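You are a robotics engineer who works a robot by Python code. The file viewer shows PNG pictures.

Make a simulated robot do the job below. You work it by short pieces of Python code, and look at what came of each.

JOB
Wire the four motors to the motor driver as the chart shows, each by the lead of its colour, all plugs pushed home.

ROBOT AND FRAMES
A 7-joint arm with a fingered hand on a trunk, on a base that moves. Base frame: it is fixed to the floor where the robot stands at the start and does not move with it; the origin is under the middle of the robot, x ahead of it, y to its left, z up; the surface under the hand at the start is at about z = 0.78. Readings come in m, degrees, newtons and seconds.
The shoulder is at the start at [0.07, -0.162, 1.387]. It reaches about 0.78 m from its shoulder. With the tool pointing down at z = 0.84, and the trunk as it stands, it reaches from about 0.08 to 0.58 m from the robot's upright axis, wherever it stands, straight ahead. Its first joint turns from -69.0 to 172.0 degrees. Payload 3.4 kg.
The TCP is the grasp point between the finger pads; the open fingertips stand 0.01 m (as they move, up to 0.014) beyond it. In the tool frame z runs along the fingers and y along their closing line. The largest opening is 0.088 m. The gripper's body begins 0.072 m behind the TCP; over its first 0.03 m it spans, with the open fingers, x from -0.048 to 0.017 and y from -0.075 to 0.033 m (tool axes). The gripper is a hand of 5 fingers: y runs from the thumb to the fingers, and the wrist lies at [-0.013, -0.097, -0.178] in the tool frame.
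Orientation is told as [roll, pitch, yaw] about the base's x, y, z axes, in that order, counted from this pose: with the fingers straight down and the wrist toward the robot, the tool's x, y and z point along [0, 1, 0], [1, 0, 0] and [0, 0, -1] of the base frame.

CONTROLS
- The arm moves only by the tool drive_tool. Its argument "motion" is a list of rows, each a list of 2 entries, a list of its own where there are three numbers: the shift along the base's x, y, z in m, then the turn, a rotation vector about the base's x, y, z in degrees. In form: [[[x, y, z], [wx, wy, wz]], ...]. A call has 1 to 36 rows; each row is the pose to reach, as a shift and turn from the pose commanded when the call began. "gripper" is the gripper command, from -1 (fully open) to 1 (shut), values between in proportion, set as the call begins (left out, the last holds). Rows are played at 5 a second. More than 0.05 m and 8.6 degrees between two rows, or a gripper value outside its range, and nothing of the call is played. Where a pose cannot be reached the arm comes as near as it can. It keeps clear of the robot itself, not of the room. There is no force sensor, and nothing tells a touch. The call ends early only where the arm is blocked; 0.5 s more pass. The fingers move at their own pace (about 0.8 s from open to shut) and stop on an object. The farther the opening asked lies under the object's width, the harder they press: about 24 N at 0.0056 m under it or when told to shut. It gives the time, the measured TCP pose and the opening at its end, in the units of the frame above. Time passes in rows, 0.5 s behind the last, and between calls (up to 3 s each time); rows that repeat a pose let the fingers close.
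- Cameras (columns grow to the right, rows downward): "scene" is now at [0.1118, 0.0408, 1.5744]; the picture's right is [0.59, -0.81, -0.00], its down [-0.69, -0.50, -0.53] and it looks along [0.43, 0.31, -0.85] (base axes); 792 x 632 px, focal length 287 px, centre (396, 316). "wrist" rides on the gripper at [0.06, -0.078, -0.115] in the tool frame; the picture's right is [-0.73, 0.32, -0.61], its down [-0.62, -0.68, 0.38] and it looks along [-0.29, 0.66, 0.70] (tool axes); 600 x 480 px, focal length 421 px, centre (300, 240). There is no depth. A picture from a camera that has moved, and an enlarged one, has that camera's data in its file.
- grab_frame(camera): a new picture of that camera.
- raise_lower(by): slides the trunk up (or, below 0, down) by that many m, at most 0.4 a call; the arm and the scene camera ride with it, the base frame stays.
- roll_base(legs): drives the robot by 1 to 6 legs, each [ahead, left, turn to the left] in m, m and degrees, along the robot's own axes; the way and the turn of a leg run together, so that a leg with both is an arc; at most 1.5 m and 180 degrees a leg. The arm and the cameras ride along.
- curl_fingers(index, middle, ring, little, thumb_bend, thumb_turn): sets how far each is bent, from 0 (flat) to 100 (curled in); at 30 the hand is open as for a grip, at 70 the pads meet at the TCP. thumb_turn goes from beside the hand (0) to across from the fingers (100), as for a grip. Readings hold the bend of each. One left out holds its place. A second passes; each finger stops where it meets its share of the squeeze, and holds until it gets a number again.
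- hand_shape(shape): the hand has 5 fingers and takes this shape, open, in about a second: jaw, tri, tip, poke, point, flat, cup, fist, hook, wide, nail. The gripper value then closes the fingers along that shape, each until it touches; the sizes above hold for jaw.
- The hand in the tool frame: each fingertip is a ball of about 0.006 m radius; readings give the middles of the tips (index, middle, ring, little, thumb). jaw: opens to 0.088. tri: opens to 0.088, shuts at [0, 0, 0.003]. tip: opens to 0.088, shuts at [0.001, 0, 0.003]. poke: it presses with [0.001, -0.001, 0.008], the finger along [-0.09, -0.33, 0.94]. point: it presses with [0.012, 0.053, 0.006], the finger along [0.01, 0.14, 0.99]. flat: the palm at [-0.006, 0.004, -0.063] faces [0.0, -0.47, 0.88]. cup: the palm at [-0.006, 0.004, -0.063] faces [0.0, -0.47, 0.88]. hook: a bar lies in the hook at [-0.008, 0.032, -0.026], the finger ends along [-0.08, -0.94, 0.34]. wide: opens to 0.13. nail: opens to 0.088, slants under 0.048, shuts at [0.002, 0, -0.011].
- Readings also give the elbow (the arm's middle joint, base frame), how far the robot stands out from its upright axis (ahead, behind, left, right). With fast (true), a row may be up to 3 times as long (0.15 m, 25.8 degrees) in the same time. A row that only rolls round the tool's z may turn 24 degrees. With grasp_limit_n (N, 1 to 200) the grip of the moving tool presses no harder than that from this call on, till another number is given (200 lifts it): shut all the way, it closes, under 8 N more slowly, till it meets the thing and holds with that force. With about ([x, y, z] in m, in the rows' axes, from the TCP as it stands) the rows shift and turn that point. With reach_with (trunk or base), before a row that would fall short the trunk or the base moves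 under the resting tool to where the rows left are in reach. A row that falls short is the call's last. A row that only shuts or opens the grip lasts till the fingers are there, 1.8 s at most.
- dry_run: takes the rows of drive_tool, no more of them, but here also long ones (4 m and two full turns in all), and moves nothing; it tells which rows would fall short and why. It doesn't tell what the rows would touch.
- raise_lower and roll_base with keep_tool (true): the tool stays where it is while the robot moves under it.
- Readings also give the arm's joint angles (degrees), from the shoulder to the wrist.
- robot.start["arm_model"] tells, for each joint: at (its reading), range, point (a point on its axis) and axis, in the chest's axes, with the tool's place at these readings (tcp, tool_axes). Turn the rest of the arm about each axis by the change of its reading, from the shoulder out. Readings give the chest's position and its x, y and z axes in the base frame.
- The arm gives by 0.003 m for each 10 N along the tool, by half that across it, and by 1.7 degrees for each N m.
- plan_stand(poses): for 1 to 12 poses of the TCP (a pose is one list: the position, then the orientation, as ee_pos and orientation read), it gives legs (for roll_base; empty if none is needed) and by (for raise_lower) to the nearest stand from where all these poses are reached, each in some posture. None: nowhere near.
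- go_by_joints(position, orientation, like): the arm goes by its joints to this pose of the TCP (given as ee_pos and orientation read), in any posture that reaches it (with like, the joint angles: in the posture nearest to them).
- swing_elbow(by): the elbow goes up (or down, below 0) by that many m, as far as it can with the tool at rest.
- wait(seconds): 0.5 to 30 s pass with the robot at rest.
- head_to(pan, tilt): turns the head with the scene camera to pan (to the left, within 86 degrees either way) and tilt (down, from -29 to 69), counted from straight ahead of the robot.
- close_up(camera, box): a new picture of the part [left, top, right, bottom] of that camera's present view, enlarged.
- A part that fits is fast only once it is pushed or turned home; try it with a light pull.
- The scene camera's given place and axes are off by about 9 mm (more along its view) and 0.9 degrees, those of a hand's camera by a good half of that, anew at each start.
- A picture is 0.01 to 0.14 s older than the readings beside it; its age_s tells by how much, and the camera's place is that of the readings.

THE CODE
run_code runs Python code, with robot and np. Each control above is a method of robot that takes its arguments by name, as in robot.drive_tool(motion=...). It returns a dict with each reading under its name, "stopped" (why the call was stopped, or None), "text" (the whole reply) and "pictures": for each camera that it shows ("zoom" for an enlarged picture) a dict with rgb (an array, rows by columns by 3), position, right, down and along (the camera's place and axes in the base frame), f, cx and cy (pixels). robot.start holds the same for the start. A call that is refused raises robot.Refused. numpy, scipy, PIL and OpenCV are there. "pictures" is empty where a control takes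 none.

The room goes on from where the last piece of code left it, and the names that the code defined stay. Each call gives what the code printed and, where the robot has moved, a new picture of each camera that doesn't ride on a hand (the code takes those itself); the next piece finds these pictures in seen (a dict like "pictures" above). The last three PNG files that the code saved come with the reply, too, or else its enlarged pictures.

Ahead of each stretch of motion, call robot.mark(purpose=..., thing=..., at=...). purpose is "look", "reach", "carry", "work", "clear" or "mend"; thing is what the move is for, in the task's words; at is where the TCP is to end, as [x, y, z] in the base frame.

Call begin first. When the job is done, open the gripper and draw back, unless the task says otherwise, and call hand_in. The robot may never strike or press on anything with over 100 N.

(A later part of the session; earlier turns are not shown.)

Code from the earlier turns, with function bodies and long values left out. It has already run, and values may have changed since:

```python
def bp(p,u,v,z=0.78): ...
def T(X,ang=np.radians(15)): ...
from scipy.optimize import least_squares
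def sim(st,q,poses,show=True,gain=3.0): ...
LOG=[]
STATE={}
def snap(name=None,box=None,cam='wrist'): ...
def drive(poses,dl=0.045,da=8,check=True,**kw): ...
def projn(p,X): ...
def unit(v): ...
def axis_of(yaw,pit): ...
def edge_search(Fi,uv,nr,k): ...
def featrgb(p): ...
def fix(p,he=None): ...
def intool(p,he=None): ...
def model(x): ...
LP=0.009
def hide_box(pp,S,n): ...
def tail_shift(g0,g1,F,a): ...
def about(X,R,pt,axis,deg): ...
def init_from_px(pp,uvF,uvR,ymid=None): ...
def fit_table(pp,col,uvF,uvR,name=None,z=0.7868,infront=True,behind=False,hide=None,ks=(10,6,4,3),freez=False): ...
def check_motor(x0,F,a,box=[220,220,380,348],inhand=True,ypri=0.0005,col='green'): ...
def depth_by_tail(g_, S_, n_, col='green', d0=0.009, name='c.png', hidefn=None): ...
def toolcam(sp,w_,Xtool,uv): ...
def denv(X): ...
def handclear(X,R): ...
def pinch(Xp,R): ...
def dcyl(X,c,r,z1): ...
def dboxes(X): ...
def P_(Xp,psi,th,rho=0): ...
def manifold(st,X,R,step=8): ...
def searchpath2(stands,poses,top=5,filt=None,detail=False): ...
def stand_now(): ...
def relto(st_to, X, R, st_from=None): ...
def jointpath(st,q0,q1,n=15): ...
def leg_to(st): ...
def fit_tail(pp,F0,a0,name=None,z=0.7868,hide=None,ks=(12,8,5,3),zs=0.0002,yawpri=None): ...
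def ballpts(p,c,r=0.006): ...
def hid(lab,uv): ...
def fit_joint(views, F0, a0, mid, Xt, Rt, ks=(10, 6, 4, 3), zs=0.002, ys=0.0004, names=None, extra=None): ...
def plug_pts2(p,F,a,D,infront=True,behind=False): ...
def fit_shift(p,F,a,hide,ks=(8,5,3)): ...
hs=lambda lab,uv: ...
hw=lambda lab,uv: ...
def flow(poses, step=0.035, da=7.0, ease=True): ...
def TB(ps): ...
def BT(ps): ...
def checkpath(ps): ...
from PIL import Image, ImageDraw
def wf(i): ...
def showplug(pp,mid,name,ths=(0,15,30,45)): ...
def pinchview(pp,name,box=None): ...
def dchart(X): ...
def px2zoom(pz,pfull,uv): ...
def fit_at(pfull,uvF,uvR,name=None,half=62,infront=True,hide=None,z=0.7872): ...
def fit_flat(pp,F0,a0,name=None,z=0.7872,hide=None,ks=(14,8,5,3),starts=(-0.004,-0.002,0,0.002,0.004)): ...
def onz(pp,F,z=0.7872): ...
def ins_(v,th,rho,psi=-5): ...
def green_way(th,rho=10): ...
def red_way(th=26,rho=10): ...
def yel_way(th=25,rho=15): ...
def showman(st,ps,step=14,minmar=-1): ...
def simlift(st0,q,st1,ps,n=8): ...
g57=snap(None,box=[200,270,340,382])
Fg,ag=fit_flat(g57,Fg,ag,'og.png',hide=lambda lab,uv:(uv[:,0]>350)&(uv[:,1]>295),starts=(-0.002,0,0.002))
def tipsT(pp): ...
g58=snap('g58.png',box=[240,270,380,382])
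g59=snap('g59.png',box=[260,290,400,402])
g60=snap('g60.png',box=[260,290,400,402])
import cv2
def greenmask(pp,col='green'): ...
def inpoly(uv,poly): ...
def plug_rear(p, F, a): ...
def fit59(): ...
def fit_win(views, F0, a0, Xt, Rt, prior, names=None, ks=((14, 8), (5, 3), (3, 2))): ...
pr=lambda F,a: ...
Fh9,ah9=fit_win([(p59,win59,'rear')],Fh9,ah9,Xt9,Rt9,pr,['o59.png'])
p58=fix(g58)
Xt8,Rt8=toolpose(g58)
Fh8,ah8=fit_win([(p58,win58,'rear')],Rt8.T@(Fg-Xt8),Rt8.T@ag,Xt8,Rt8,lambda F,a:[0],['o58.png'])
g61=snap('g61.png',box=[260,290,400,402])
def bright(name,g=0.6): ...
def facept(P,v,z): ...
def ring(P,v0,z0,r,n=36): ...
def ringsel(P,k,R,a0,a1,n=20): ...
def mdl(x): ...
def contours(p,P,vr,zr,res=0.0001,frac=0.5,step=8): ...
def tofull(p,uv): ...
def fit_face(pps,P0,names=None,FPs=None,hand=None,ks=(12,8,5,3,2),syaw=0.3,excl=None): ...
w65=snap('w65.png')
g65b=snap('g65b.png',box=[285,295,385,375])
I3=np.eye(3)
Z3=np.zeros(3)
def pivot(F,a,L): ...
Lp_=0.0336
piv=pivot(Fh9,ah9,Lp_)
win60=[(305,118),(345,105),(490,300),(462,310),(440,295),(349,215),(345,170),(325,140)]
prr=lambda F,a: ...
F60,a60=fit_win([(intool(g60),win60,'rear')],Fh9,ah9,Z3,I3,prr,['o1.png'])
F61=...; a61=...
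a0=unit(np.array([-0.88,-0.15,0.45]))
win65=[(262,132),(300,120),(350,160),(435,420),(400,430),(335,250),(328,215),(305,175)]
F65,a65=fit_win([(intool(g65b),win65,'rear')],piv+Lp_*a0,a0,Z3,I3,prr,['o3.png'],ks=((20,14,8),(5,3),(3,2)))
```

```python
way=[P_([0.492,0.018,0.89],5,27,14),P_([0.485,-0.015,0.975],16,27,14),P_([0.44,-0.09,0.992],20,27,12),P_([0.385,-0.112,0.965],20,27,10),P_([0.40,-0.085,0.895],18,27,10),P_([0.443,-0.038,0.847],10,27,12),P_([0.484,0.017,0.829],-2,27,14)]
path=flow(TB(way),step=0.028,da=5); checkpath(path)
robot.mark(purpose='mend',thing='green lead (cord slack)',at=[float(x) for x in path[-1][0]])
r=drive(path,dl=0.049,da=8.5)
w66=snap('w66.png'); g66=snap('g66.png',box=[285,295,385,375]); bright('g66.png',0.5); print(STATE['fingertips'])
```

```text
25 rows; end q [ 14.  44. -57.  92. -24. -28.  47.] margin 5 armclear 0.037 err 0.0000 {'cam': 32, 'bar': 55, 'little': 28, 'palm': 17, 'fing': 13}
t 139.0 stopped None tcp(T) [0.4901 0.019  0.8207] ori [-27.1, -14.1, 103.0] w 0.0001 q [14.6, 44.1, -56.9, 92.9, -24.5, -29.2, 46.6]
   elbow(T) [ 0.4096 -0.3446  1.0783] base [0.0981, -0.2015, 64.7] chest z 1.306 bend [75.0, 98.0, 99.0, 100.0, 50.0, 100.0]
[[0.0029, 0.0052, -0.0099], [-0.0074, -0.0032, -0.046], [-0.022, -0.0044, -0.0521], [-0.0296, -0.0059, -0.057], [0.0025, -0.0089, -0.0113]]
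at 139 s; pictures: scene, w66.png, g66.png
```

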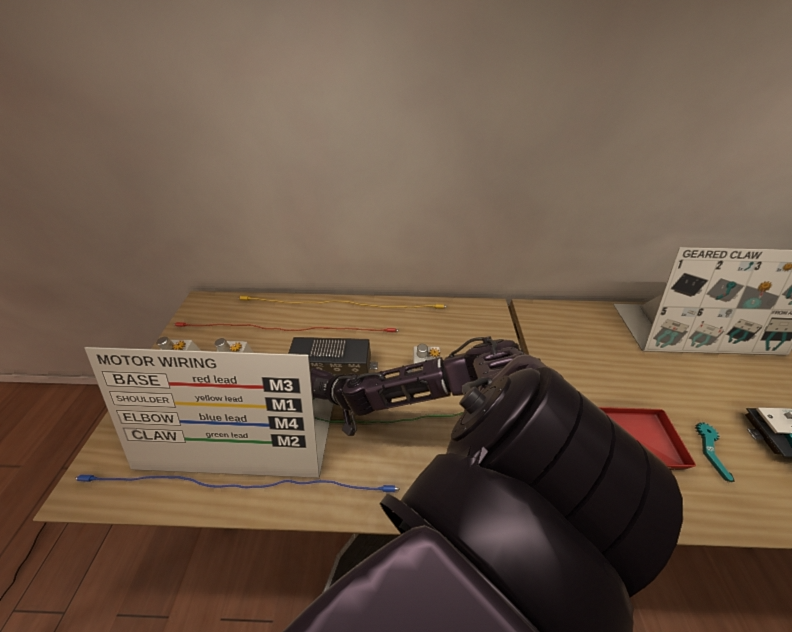

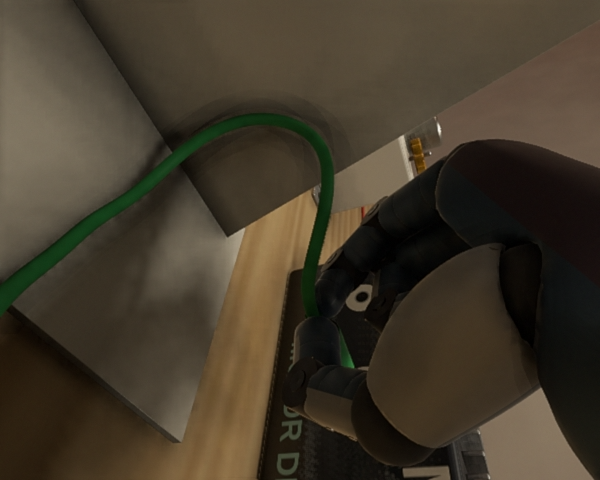

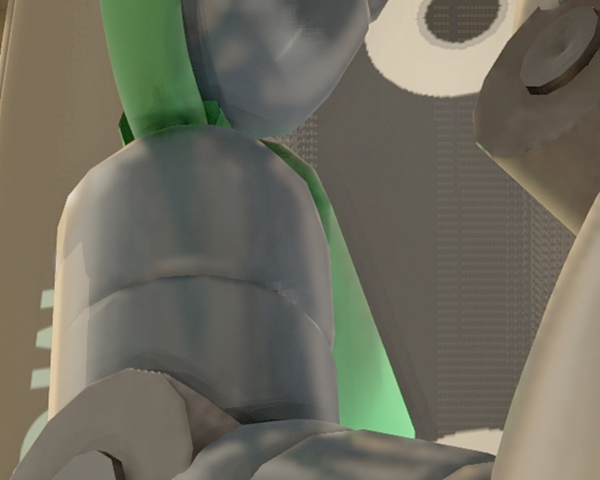

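```python
p66=fix(w66); p65=fix(w65)
print('foot corner before',T(bp(p65,191,464,0.781)),'now',T(bp(p66,179,442,0.781)))
print('gusset tip before',T(bp(p65,226,239,0.783)),'now',T(bp(p66,229,236,0.783)))
print('foot edge before',T(bp(p65,0,365,0.781)),'now',T(bp(p66,12,312,0.781)))
win58=[(280,100),(450,140),(575,350),(535,470),(470,478),(392,380),(370,320),(330,295),(290,290)]
pr8=lambda F,a:[((Xt8+Rt8@F)[2]-0.7872)/0.00005,(Rt8@a)[2]/0.0005]
Fh8,ah8=fit_win([(p58,win58,'rear')],Fh8,ah8,Xt8,Rt8,pr8)
def endring(p,F,a,L,r,a0=0,a1=360,n=60):
    C=np.array(p['position']); w_=(C-F)-((C-F)@a)*a; e1=unit(w_); e2=np.cross(a,e1); t=np.radians(np.linspace(a0,a1,n))[:,None]
    return F-L*a+r*(np.cos(t)*e1+np.sin(t)*e2),-np.sin(t)*e1+np.cos(t)*e2
def bigview(pp,p,sets,name,box,k=4,g=0.5):
    im=Image.fromarray(pp['rgb']).point(lambda v:min(255,int(255*(v/255)**g))).crop(box); im=im.resize((im.width*k,im.height*k),Image.BICUBIC); d=ImageDraw.Draw(im)
    for X,col in zip(sets,['yellow','cyan','magenta','white']):
        for u,v in (projn(p,X)-box[:2])*k: d.ellipse([u-1.2,v-1.2,u+1.2,v+1.2],fill=col)
    im.save(name)
F8,a8=Xt8+Rt8@Fh8,Rt8@ah8
bigview(g58,p58,[plug_rear(p58,F8,a8)[0],endring(p58,F8,a8,0.0365,0.0027)[0]],'o1.png',(270,90,510,330))
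p9=intool(g59); bigview(g59,p9,[plug_rear(p9,Fh9,ah9)[0],endring(p9,Fh9,ah9,0.0365,0.0027)[0]],'o2.png',(180,40,420,280))
```

```text
foot corner before [ 0.4994 -0.0112  0.781 ] now [ 0.4884 -0.0171  0.781 ]
gusset tip before [0.486  0.0713 0.783 ] now [0.4793 0.0665 0.783 ]
foot edge before [ 0.4325 -0.0129  0.781 ] now [ 0.4235 -0.0168  0.781 ]
F [-0.0256  0.0024  0.0036] yaw/pitch [ 6.31 27.03] tip [-0.0336  0.0034  0.0077] sd [0.03 0.03 0.04] [0.04 0.01] rms 0.74
at 139 s; pictures: o1.png, o2.png
```

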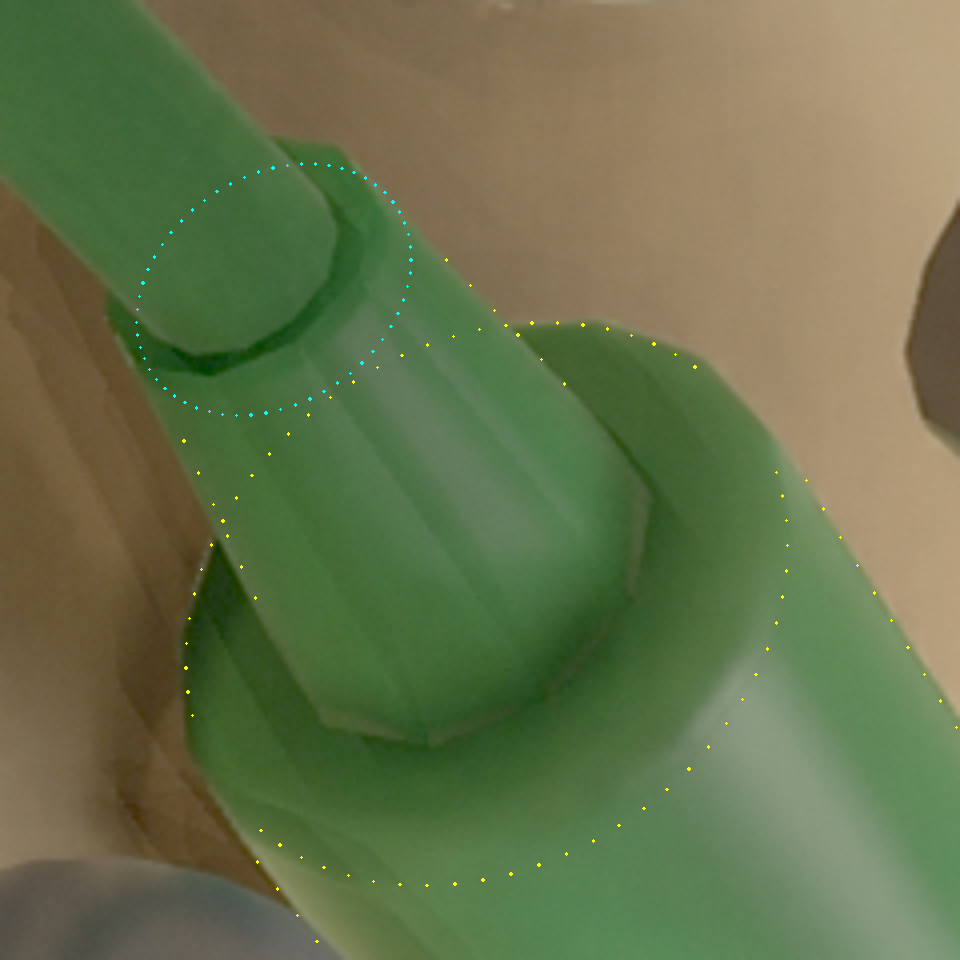

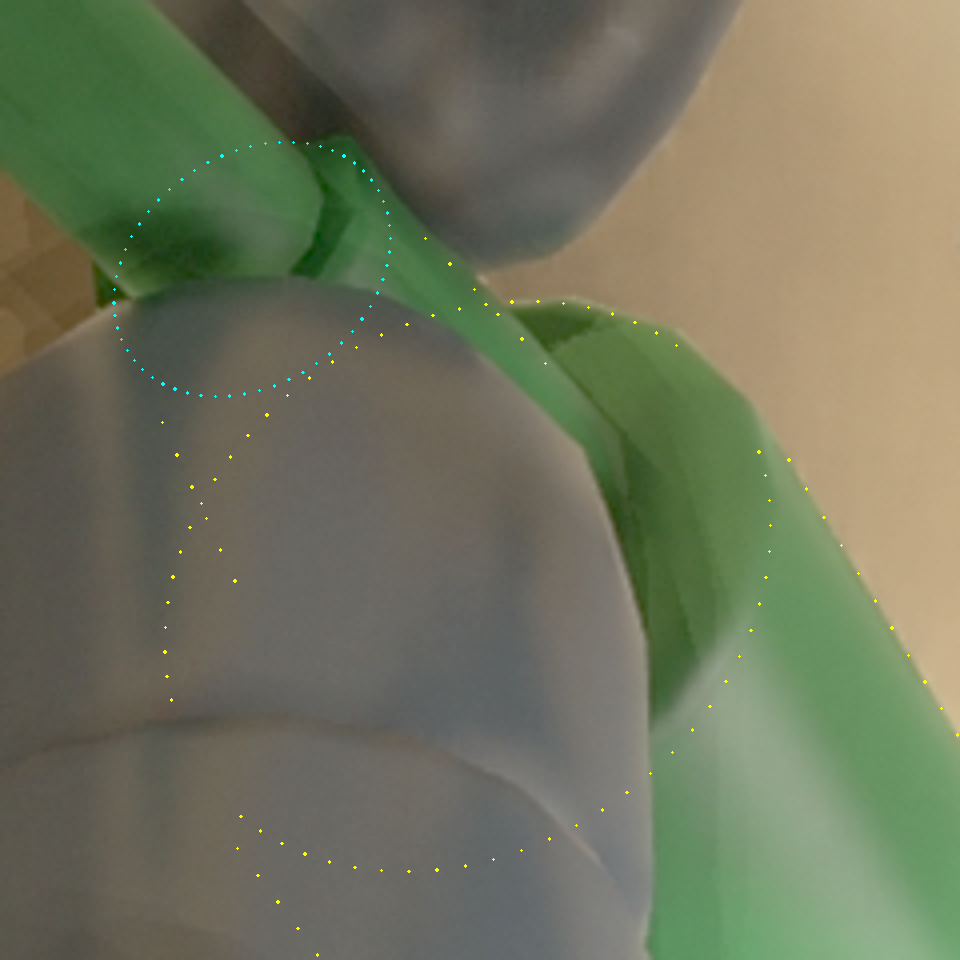

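```python
# calibrate end ring (L, r) from clicked outline points in the picture before closing
def ringdist(p,F,a,L,r,uv):
    X,_=endring(p,F,a,L,r,n=720); c=projn(p,X); cen=c.mean(0)
    out=[]
    for q_ in uv:
        d=np.linalg.norm(c-q_,axis=1); i=d.argmin(); out.append(d[i]*np.sign(np.linalg.norm(q_-cen)-np.linalg.norm(c[i]-cen)))
    return np.array(out)
cl8=np.array([(275,137),(305,141),(338,146),(358,180),(108,293),(107,318),(130,345),(165,362),(208,374),(255,358),(300,338),(335,305),(362,268),(368,215)])/4+[270,90]
s=least_squares(lambda x:ringdist(p58,F8,a8,x[0],x[1],cl8),[0.0378,0.0026],x_scale=1e-3,diff_step=1e-3); print(s.x,s.fun.round(1))
Le,Re=s.x
bigview(g58,p58,[plug_rear(p58,F8,a8)[0],endring(p58,F8,a8,Le,Re)[0]],'o1.png',(270,90,510,330))
bigview(g59,p9,[plug_rear(p9,Fh9,ah9)[0],endring(p9,Fh9,ah9,Le,Re)[0]],'o2.png',(180,40,420,280))
p6=intool(g66)
a0=unit(np.array([-0.88,-0.1,0.5])); F0=piv+np.array([0.0005,0,0.0005])+Lp_*a0
bigview(g66,p6,[plug_rear(p6,F0,a0)[0],endring(p6,F0,a0,Le,Re)[0]],'o3.png',(100,60,400,300))
```

```text
[0.0379 0.0026] [-2.1 -2.4 -0.3 -2.4  2.   3.9  2.6  1.1  1.7 -0.7 -0.5 -1.1 -0.6 -2.1]
at 139 s; pictures: o1.png, o2.png, o3.png
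```

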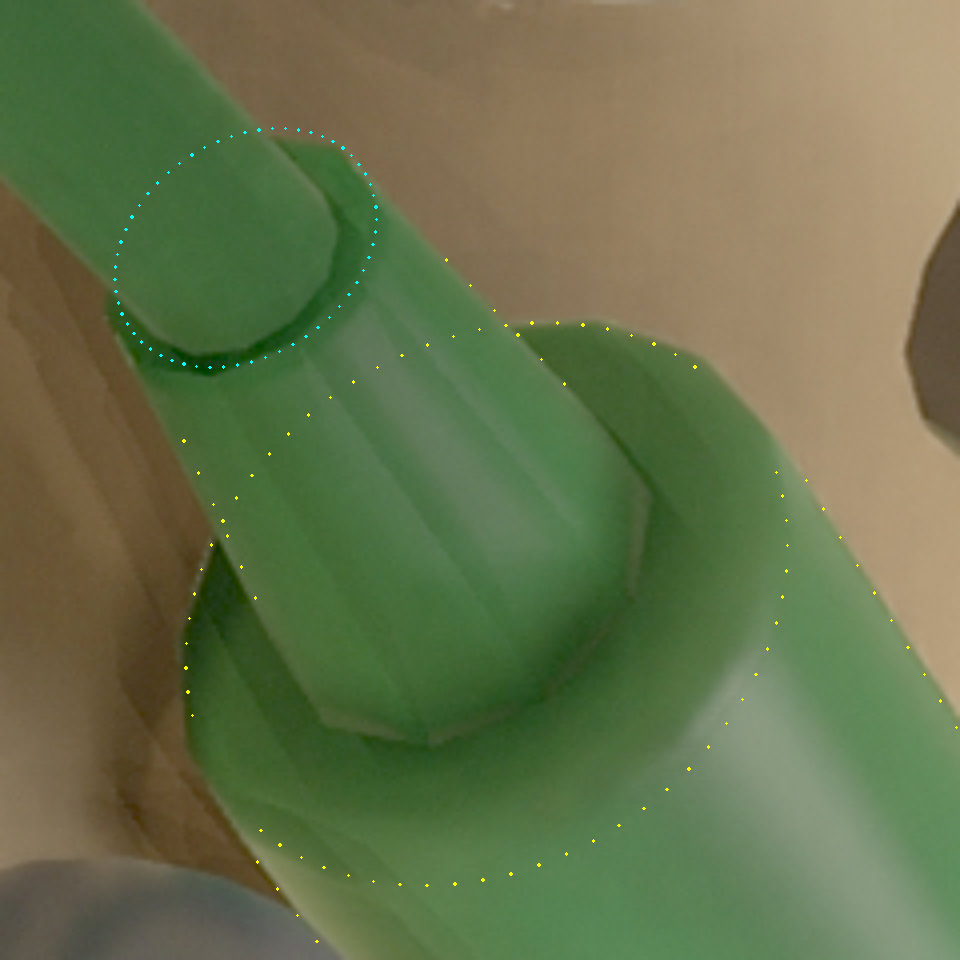

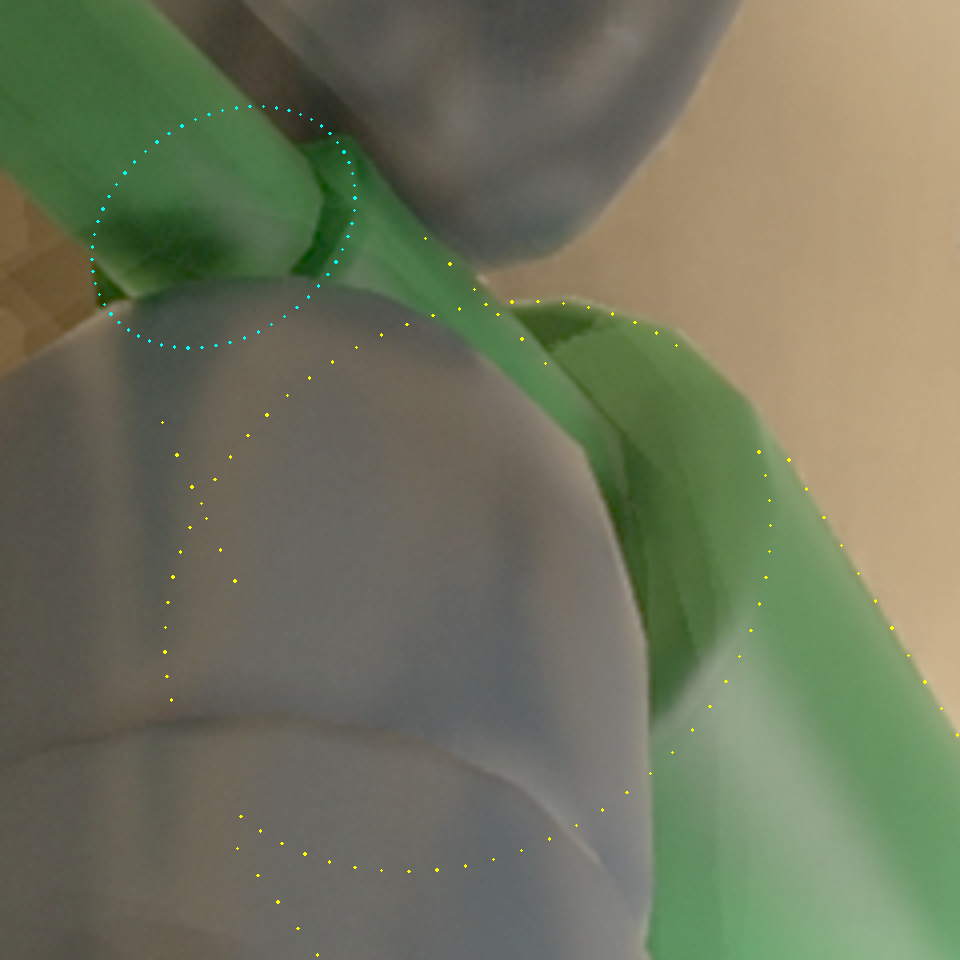

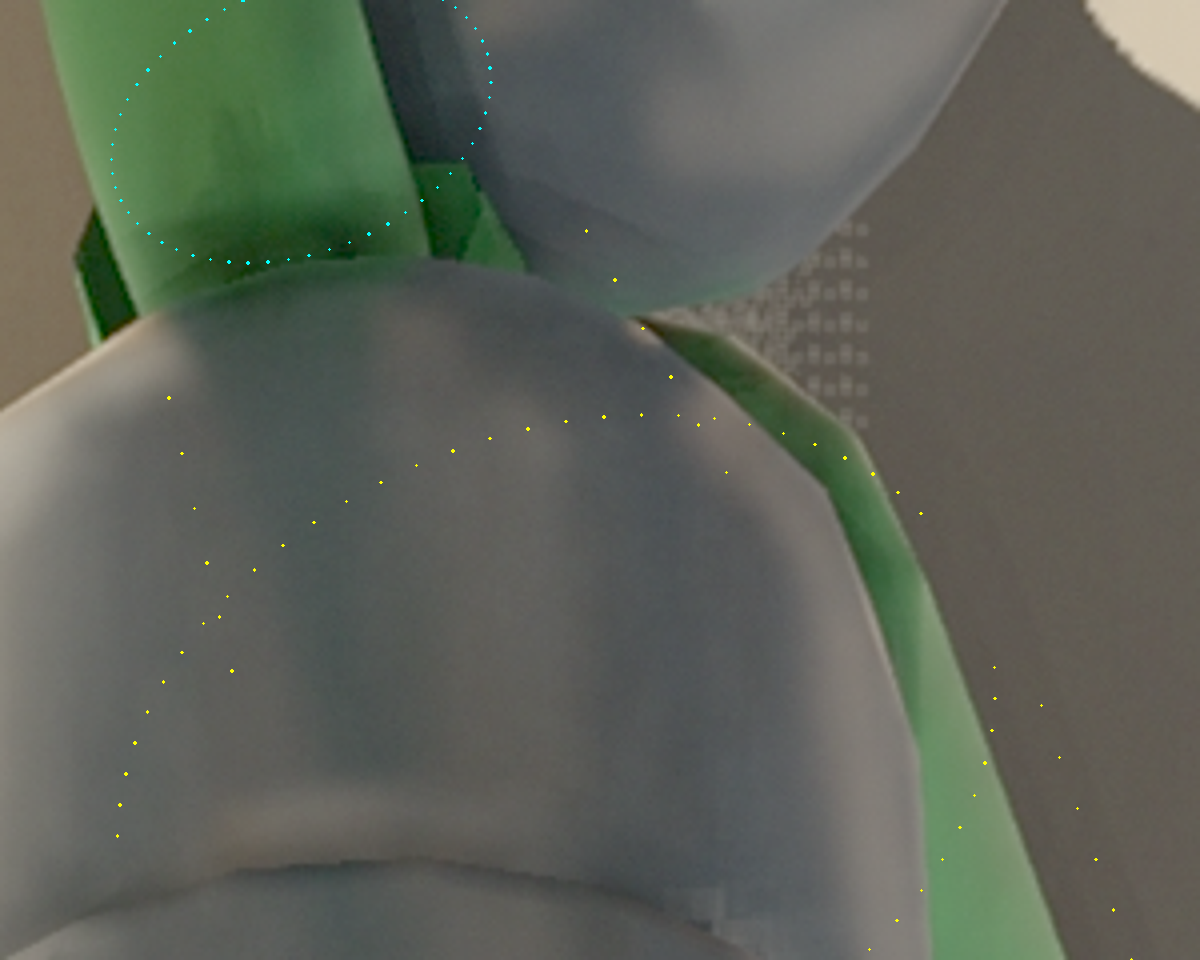

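```python
def crop(pp,box,name,k=4,g=0.45,grid=True):
    im=Image.fromarray(pp['rgb']).point(lambda v:min(255,int(255*(v/255)**g))).crop(box); im=im.resize((im.width*k,im.height*k),Image.BICUBIC); im.save(name)
crop(g66,(100,60,450,460),'o1.png',k=3); crop(g65b,(100,60,450,460),'o2.png',k=3); crop(g60,(180,40,500,360),'o3.png',k=3)
```

```text
at 139 s; pictures: o1.png, o2.png, o3.png
```

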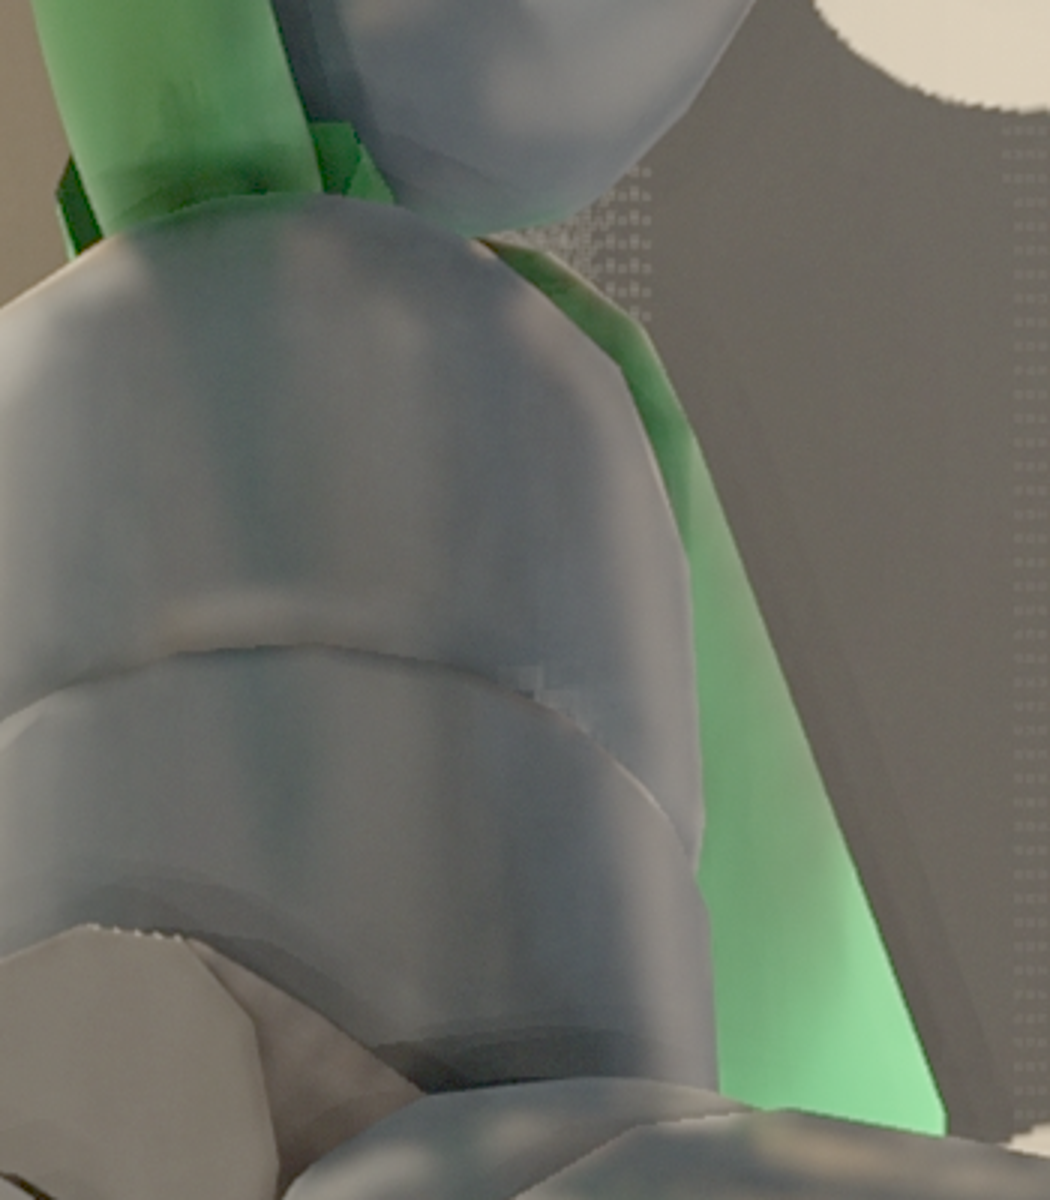

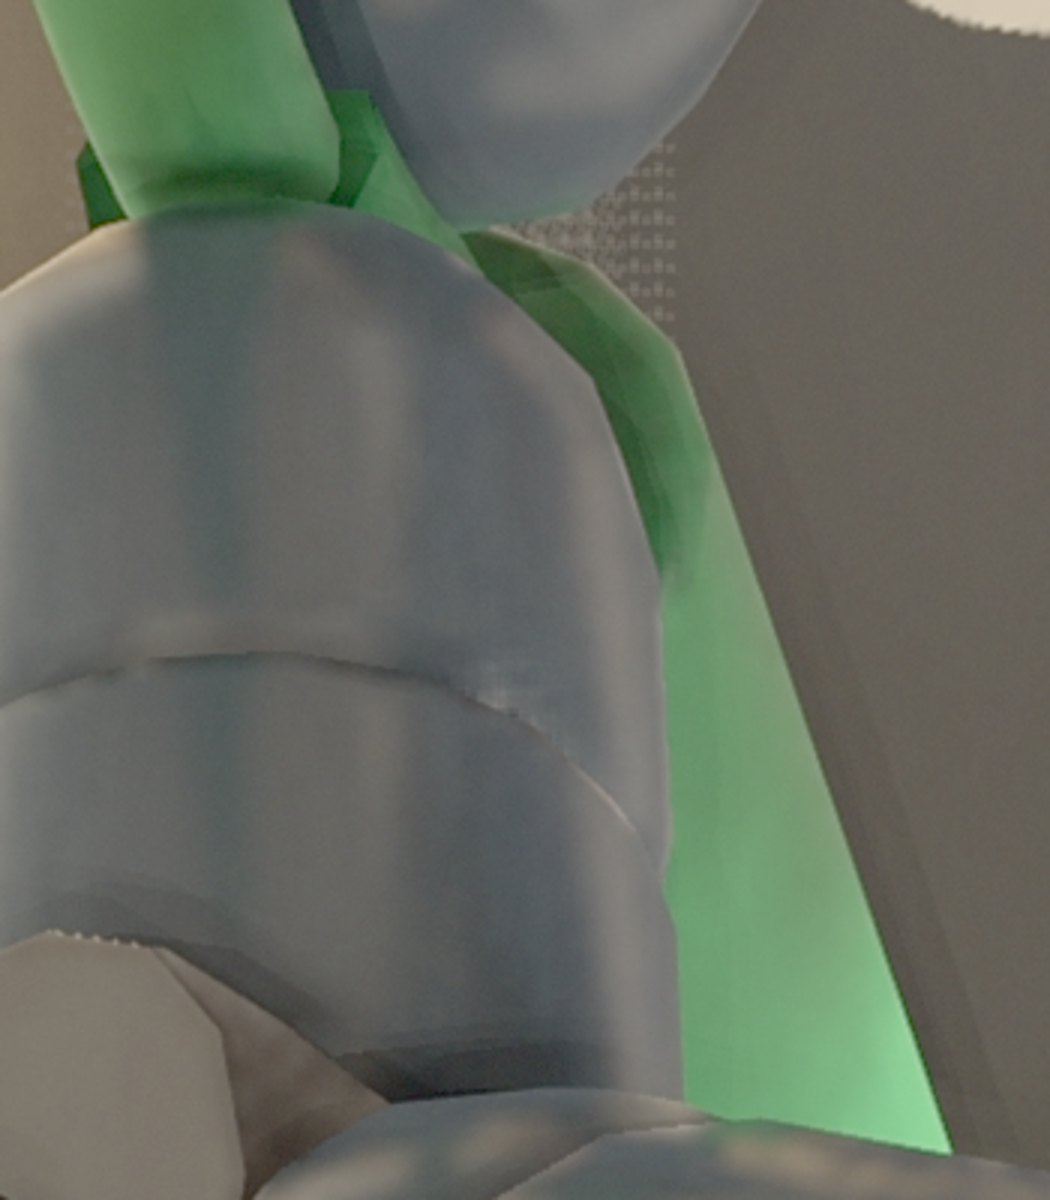

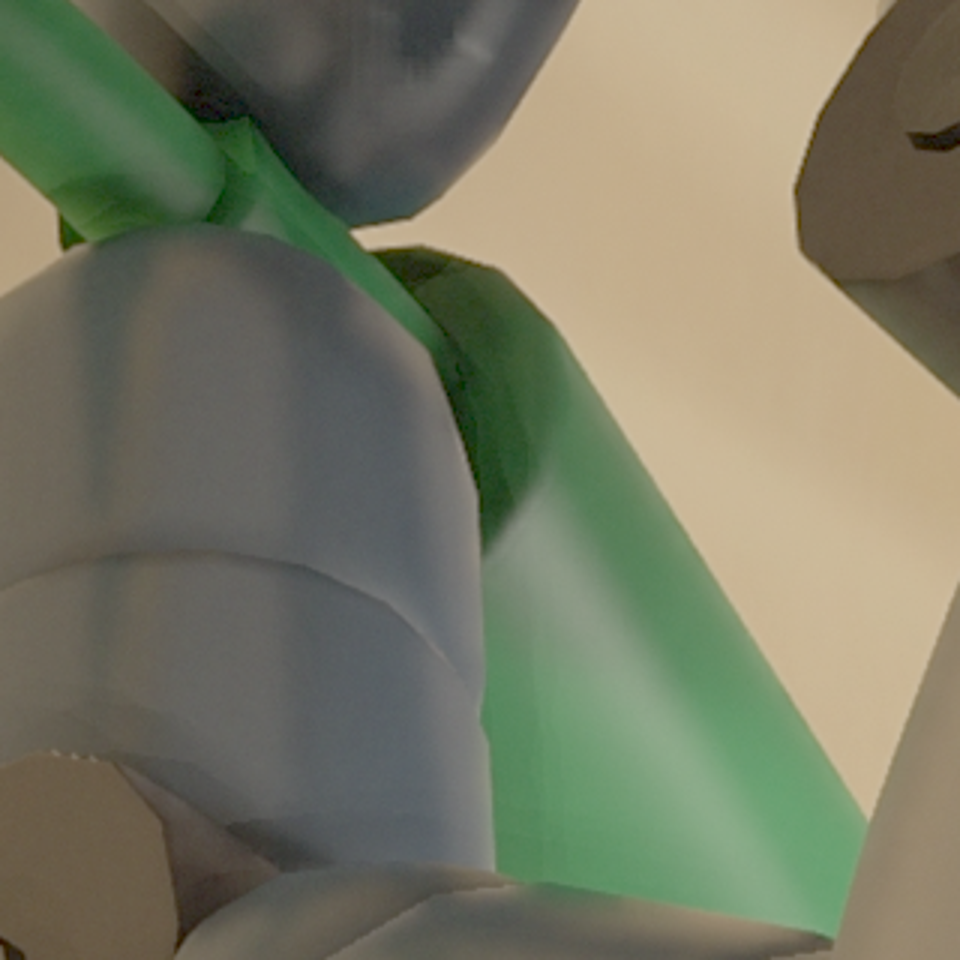

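```python
crop(g57,(150,180,390,440),'o1.png',k=4); crop(g58,(290,240,560,480),'o2.png',k=4); crop(LOG[83],(50,60,370,350),'o3.png',k=3,g=0.7)
```

```text
at 139 s; pictures: o1.png, o2.png, o3.png
```

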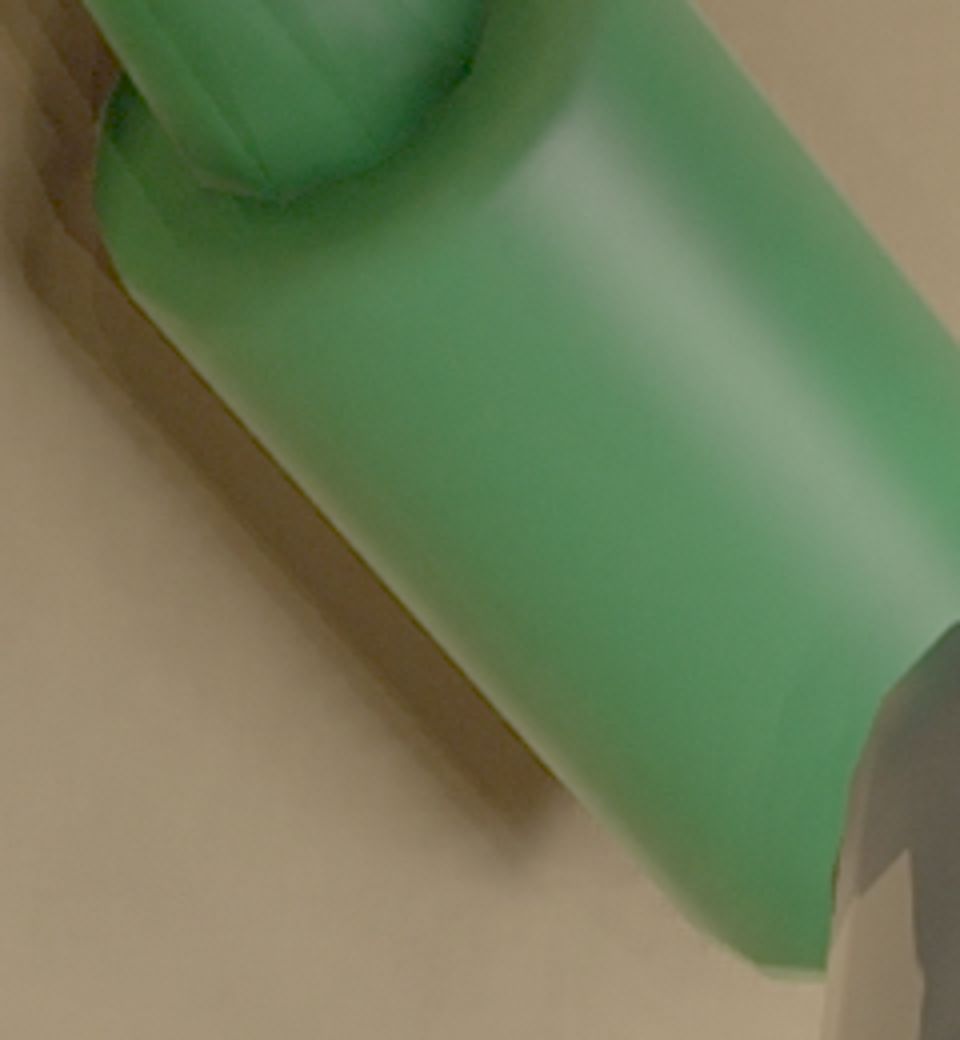

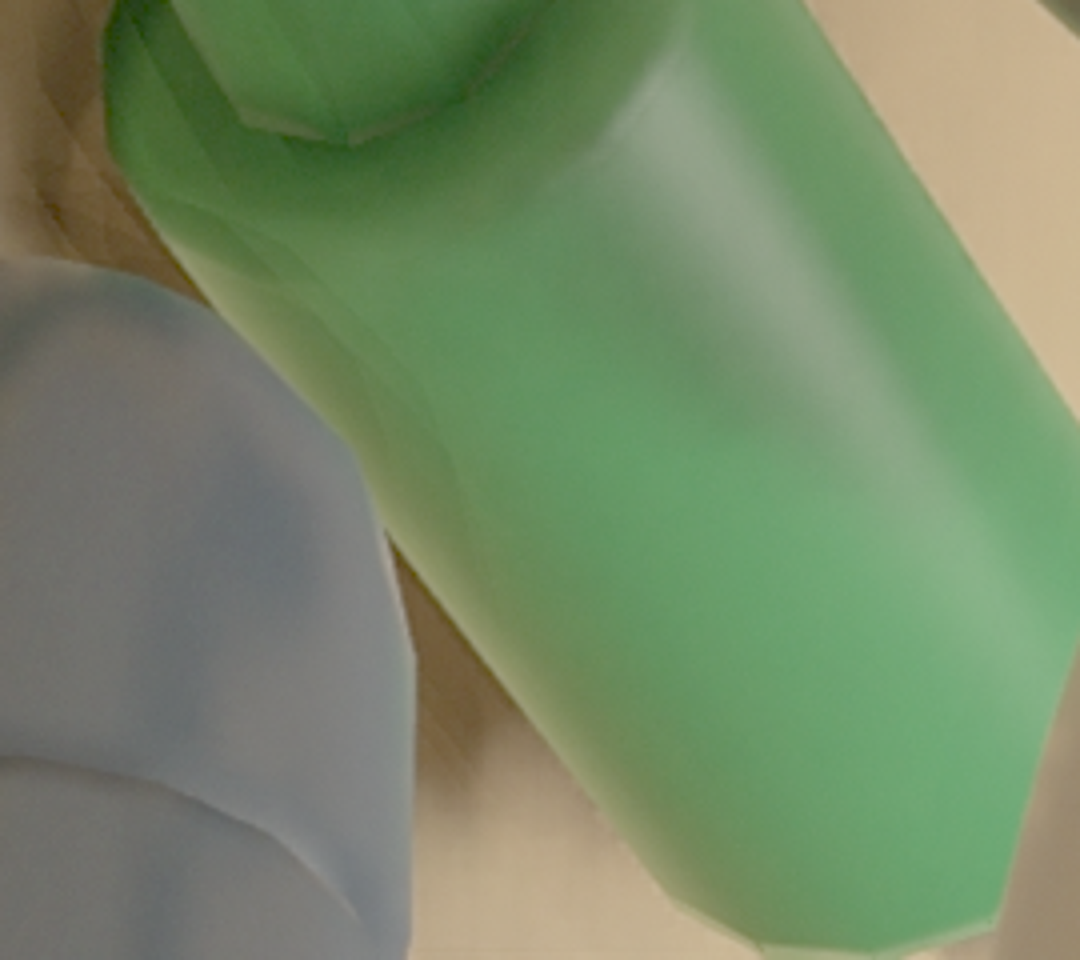

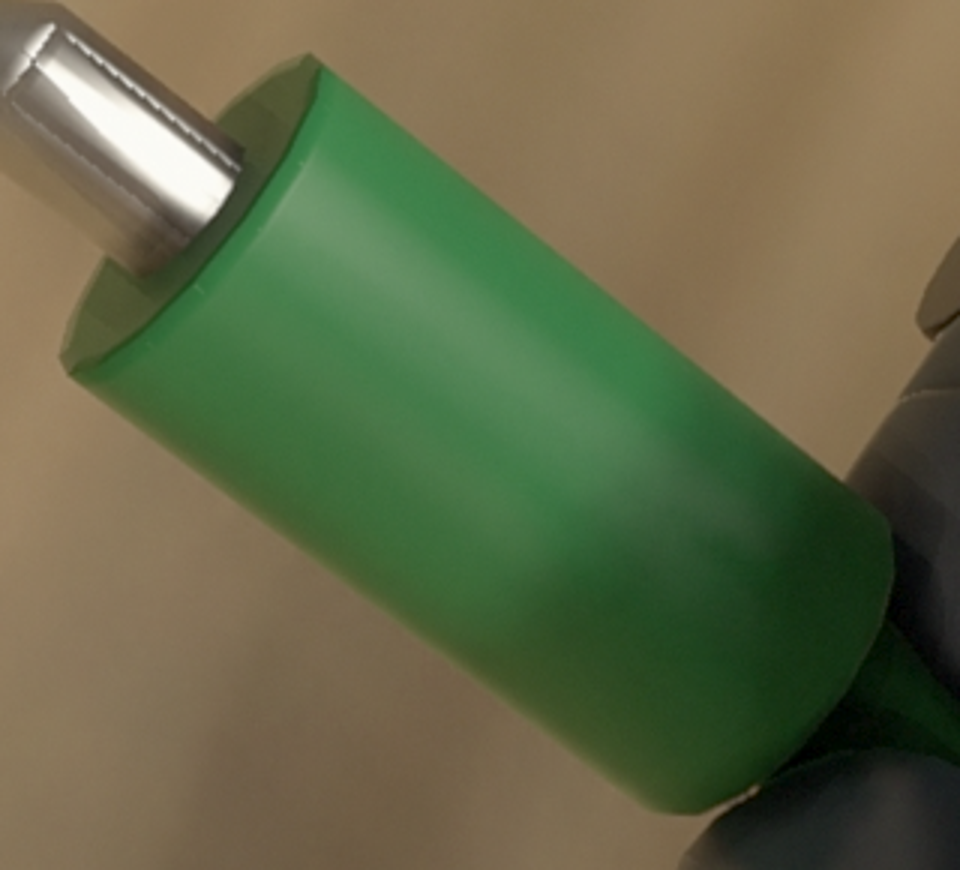

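```python
def edge_line(p,F,a,sg,rb=0.00645):
    C=np.array(p['position']); w_=(C-F)-((C-F)@a)*a; dist=np.linalg.norm(w_); e1=w_/dist; e2=np.cross(a,e1); cs=rb/dist
    return F+rb*(cs*e1+sg*np.sqrt(1-cs*cs)*e2)
def axial(p,F,a,uv):
    best=None
    for sg in (1,-1):
        E=edge_line(p,F,a,sg); s_=np.linspace(-0.03,0.004,3401); d=np.linalg.norm(projn(p,E+s_[:,None]*a)-uv,axis=1)
        if best is None or d.min()<best[0]: best=(round(d.min(),1),round(s_[d.argmin()]*1000,2),sg)
    return best
print('g58',axial(p58,F8,a8,np.array([160,235])/4+[290,240]),axial(p58,F8,a8,np.array([673,898])/4+[290,240]))
p57=fix(g57); print('g57',axial(p57,Fg,ag,np.array([128,290])/4+[150,180]),axial(p57,Fg,ag,np.array([700,925])/4+[150,180]))
def solve_edge(pp,uvR,uvF,piv,sR=-0.0248,sF=-0.0003,sig=0.0006,a0=None,sg=None):
    p=intool(pp); a0=unit(np.array([-0.82,0.03,0.57])) if a0 is None else a0
    def mk(x): return x[:3],unit(np.array([-1,x[3],x[4]]))
    def res(x,sg):
        F,a=mk(x); E=edge_line(p,F,a,sg); c_=F+a*((piv-F)@a)
        return np.r_[(projn(p,np.array([E+sR*a,E+sF*a]))-np.array([uvR,uvF])).ravel()/0.7,(c_-piv)/sig,((F-piv)@a-0.033)/0.003]
    ss=[least_squares(res,[*(piv+0.033*a0),a0[1]/-a0[0],a0[2]/-a0[0]],args=(g_,),x_scale=[1e-3]*3+[0.02]*2) for g_ in (1,-1)]
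    s=min(ss,key=lambda s:s.cost); F,a=mk(s.x)
    print('F',F,'yaw/pitch',np.degrees(np.arcsin(a[1:])).round(1),'tip',(F+LP*a).round(4),'along',((F-piv)@a).round(4),'off',((F+a*((piv-F)@a)-piv)*1000).round(1),'cost',round(s.cost,2))
    return F,a
uvR=np.array([693,432])/3+[100,60]; uvF=np.array([945,1112])/3+[100,60]
pv=piv+np.array([0.0005,0.0003,0.0005])
for sR in (-0.0243,-0.0248,-0.0253): F66,a66=solve_edge(g66,uvR,uvF,pv,sR=sR)
F66,a66=solve_edge(g66,uvR,uvF,pv)
bigview(g66,p6,[plug_rear(p6,F66,a66)[0],endring(p6,F66,a66,Le,Re)[0]],'o3.png',(100,60,450,460),k=3)
```

```text
g58 (np.float64(0.0), np.float64(-24.49), 1) (np.float64(6.7), np.float64(4.0), 1)
g57 (np.float64(0.1), np.float64(-25.34), 1) (np.float64(2.1), np.float64(2.1), 1)
F [-0.023  -0.003   0.0085] yaw/pitch [ 1.6 33.7] tip [-0.0304 -0.0028  0.0135] along 0.0331 off [ 0.5 -0.6  0.8] cost 1.59
F [-0.0233 -0.0027  0.009 ] yaw/pitch [ 2.2 34. ] tip [-0.0308 -0.0023  0.014 ] along 0.0337 off [ 0.5 -0.6  0.7] cost 1.62
F [-0.0237 -0.0024  0.0095] yaw/pitch [ 2.7 34.4] tip [-0.0311 -0.0019  0.0145] along 0.0343 off [ 0.5 -0.6  0.7] cost 1.69
F [-0.0233 -0.0027  0.009 ] yaw/pitch [ 2.2 34. ] tip [-0.0308 -0.0023  0.014 ] along 0.0337 off [ 0.5 -0.6  0.7] cost 1.62
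at 139 s; pictures: o3.png
```

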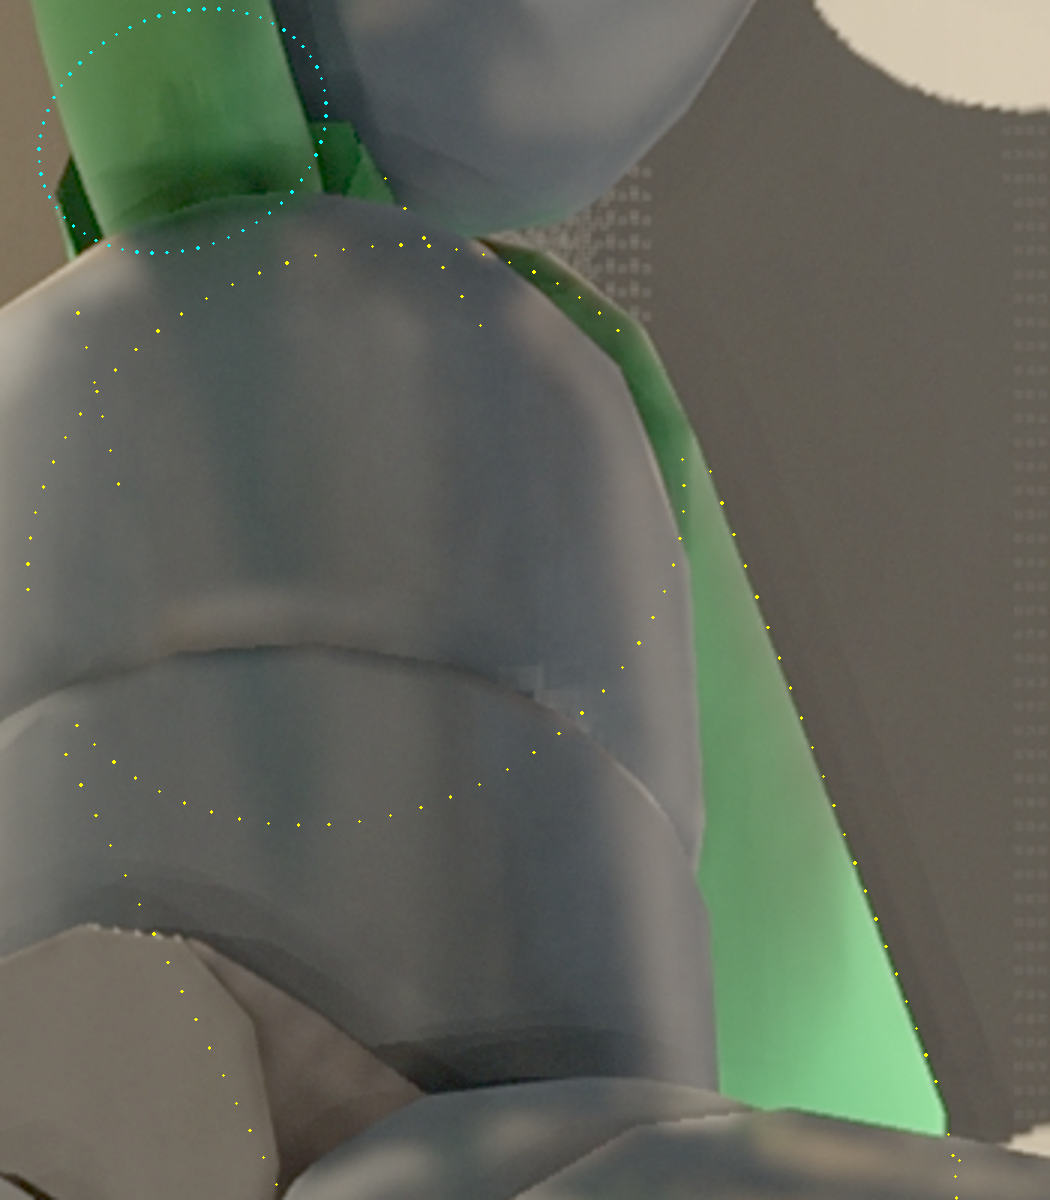

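```python
def hull(p,F,a,roll,prof,N=16):
    b1=unit(np.cross(a,[0.1,0.2,1])); b2=np.cross(a,b1); t=roll+np.arange(N)*2*np.pi/N; dv=np.cos(t)[:,None]*b1+np.sin(t)[:,None]*b2
    uv=projn(p,np.vstack([F+s_*a+r_*dv for s_,r_ in prof])); idx=cv2.convexHull(uv.astype(np.float32),returnPoints=False)[:,0]; return uv[idx]
def hdist(H,Q):
    E=np.roll(H,-1,0)-H; nrm_=np.stack([E[:,1],-E[:,0]],1); nrm_/=np.linalg.norm(nrm_,axis=1,keepdims=True)+1e-9
    nrm_*=np.sign(((H-H.mean(0))*nrm_).sum(1))[:,None]
    return ((Q[:,None]-H[None])*nrm_[None]).sum(2).max(1)
def trace(pp,poly,k=4,step=3):
    # sub-pixel edge points along a clicked polyline
    Fi=featrgb(pp); out=[]; poly=np.array(poly,float)
    for A_,B_ in zip(poly[:-1],poly[1:]):
        L_=np.linalg.norm(B_-A_); n_=max(2,int(L_/step)); s_=(np.arange(n_)+0.5)/n_; uv=A_+s_[:,None]*(B_-A_); d=(B_-A_)/L_; nr=np.tile([d[1],-d[0]],(n_,1))
        t,gm=edge_search(Fi,uv,nr,k); out.append((uv+t[:,None]*nr)[gm>0.3])
    return np.vstack(out)
c4=lambda L,o,k:np.array(L)/k+o
Q58=np.vstack([trace(g58,c4([(520,325),(600,321),(705,358),(778,440),(955,715)],[270,90],4)),trace(g58,[(510,270),(568,362)]),
               trace(g58,c4([(103,40),(108,145),(160,235),(200,295)],[290,240],4)),trace(g58,c4([(400,550),(673,898),(760,946),(870,952),(990,925)],[290,240],4),k=3)])
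Q57=np.vstack([trace(g57,c4([(118,80),(95,150),(95,215),(128,290),(560,780),(700,925),(760,970),(820,974)],[150,180],4),k=3),trace(g57,[(256,138),(275,138),(291,143),(310,163),(420,308)],k=3)])
def mkprof(y): return [(-0.0003,y[0]),(y[1],y[0]),(-0.026,y[2])]
def calres(x):
    prof=mkprof(x[8:11]); r_=[]
    for p_,Q,xx in ((p58,Q58,x[0:4]),(p57,Q57,x[4:8])):
        r_.append(hdist(hull(p_,np.array([xx[0],xx[1],0.7872+x[11+(p_ is p57)]]),axis_of(xx[2],0),xx[3],prof),Q))
    return np.concatenate(r_+[x[11:13]/0.0003])
best=None
for r1 in np.radians([0,6,11,17]):
    x0=[F8[0],F8[1],np.arctan2(a8[1],a8[0]),r1,Fg[0],Fg[1],np.arctan2(ag[1],ag[0]),r1,0.0065,-0.0248,0.0057,0,0]
    s=least_squares(calres,x0,loss='cauchy',f_scale=1,x_scale=[1e-3,1e-3,.02,.05]*2+[3e-4]*5)
    print(round(s.cost,1),np.degrees(s.x[[3,7]]).round(1),(s.x[8:]*1000).round(2),np.median(abs(s.fun)).round(2))
    if best is None or s.cost<best.cost: best=s
PROF=mkprof(best.x[8:11]); xx=best.x
def drawhull(pp,H,Q,name,box,k=3):
    im=Image.fromarray(pp['rgb']).point(lambda v:min(255,int(255*(v/255)**0.5))).crop(box); im=im.resize((im.width*k,im.height*k),Image.BICUBIC); d=ImageDraw.Draw(im)
    h=[tuple(x_) for x_ in (H-box[:2])*k]; d.line(h+h[:1],fill='yellow',width=1)
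    for u,v in h: d.ellipse([u-2.5,v-2.5,u+2.5,v+2.5],fill='yellow')
    for u,v in (Q-box[:2])*k: d.ellipse([u-1,v-1,u+1,v+1],fill='magenta')
    im.save(name)
drawhull(g58,hull(p58,np.array([xx[0],xx[1],0.7872+xx[11]]),axis_of(xx[2],0),xx[3],PROF),Q58,'o1.png',(280,140,600,480))
```

```text
69.6 [-7.  -8.8] [  6.49 -27.81   5.61   1.15  -0.05] 0.48
69.6 [15.5 12.2] [  6.5  -27.89   6.18   0.99  -0.06] 0.48
69.6 [15.5 12.2] [  6.5  -27.89   6.47   0.99  -0.06] 0.48
69.6 [15.5 13.7] [  6.49 -27.81   6.47   1.15  -0.05] 0.48
at 139 s; pictures: o1.png
```

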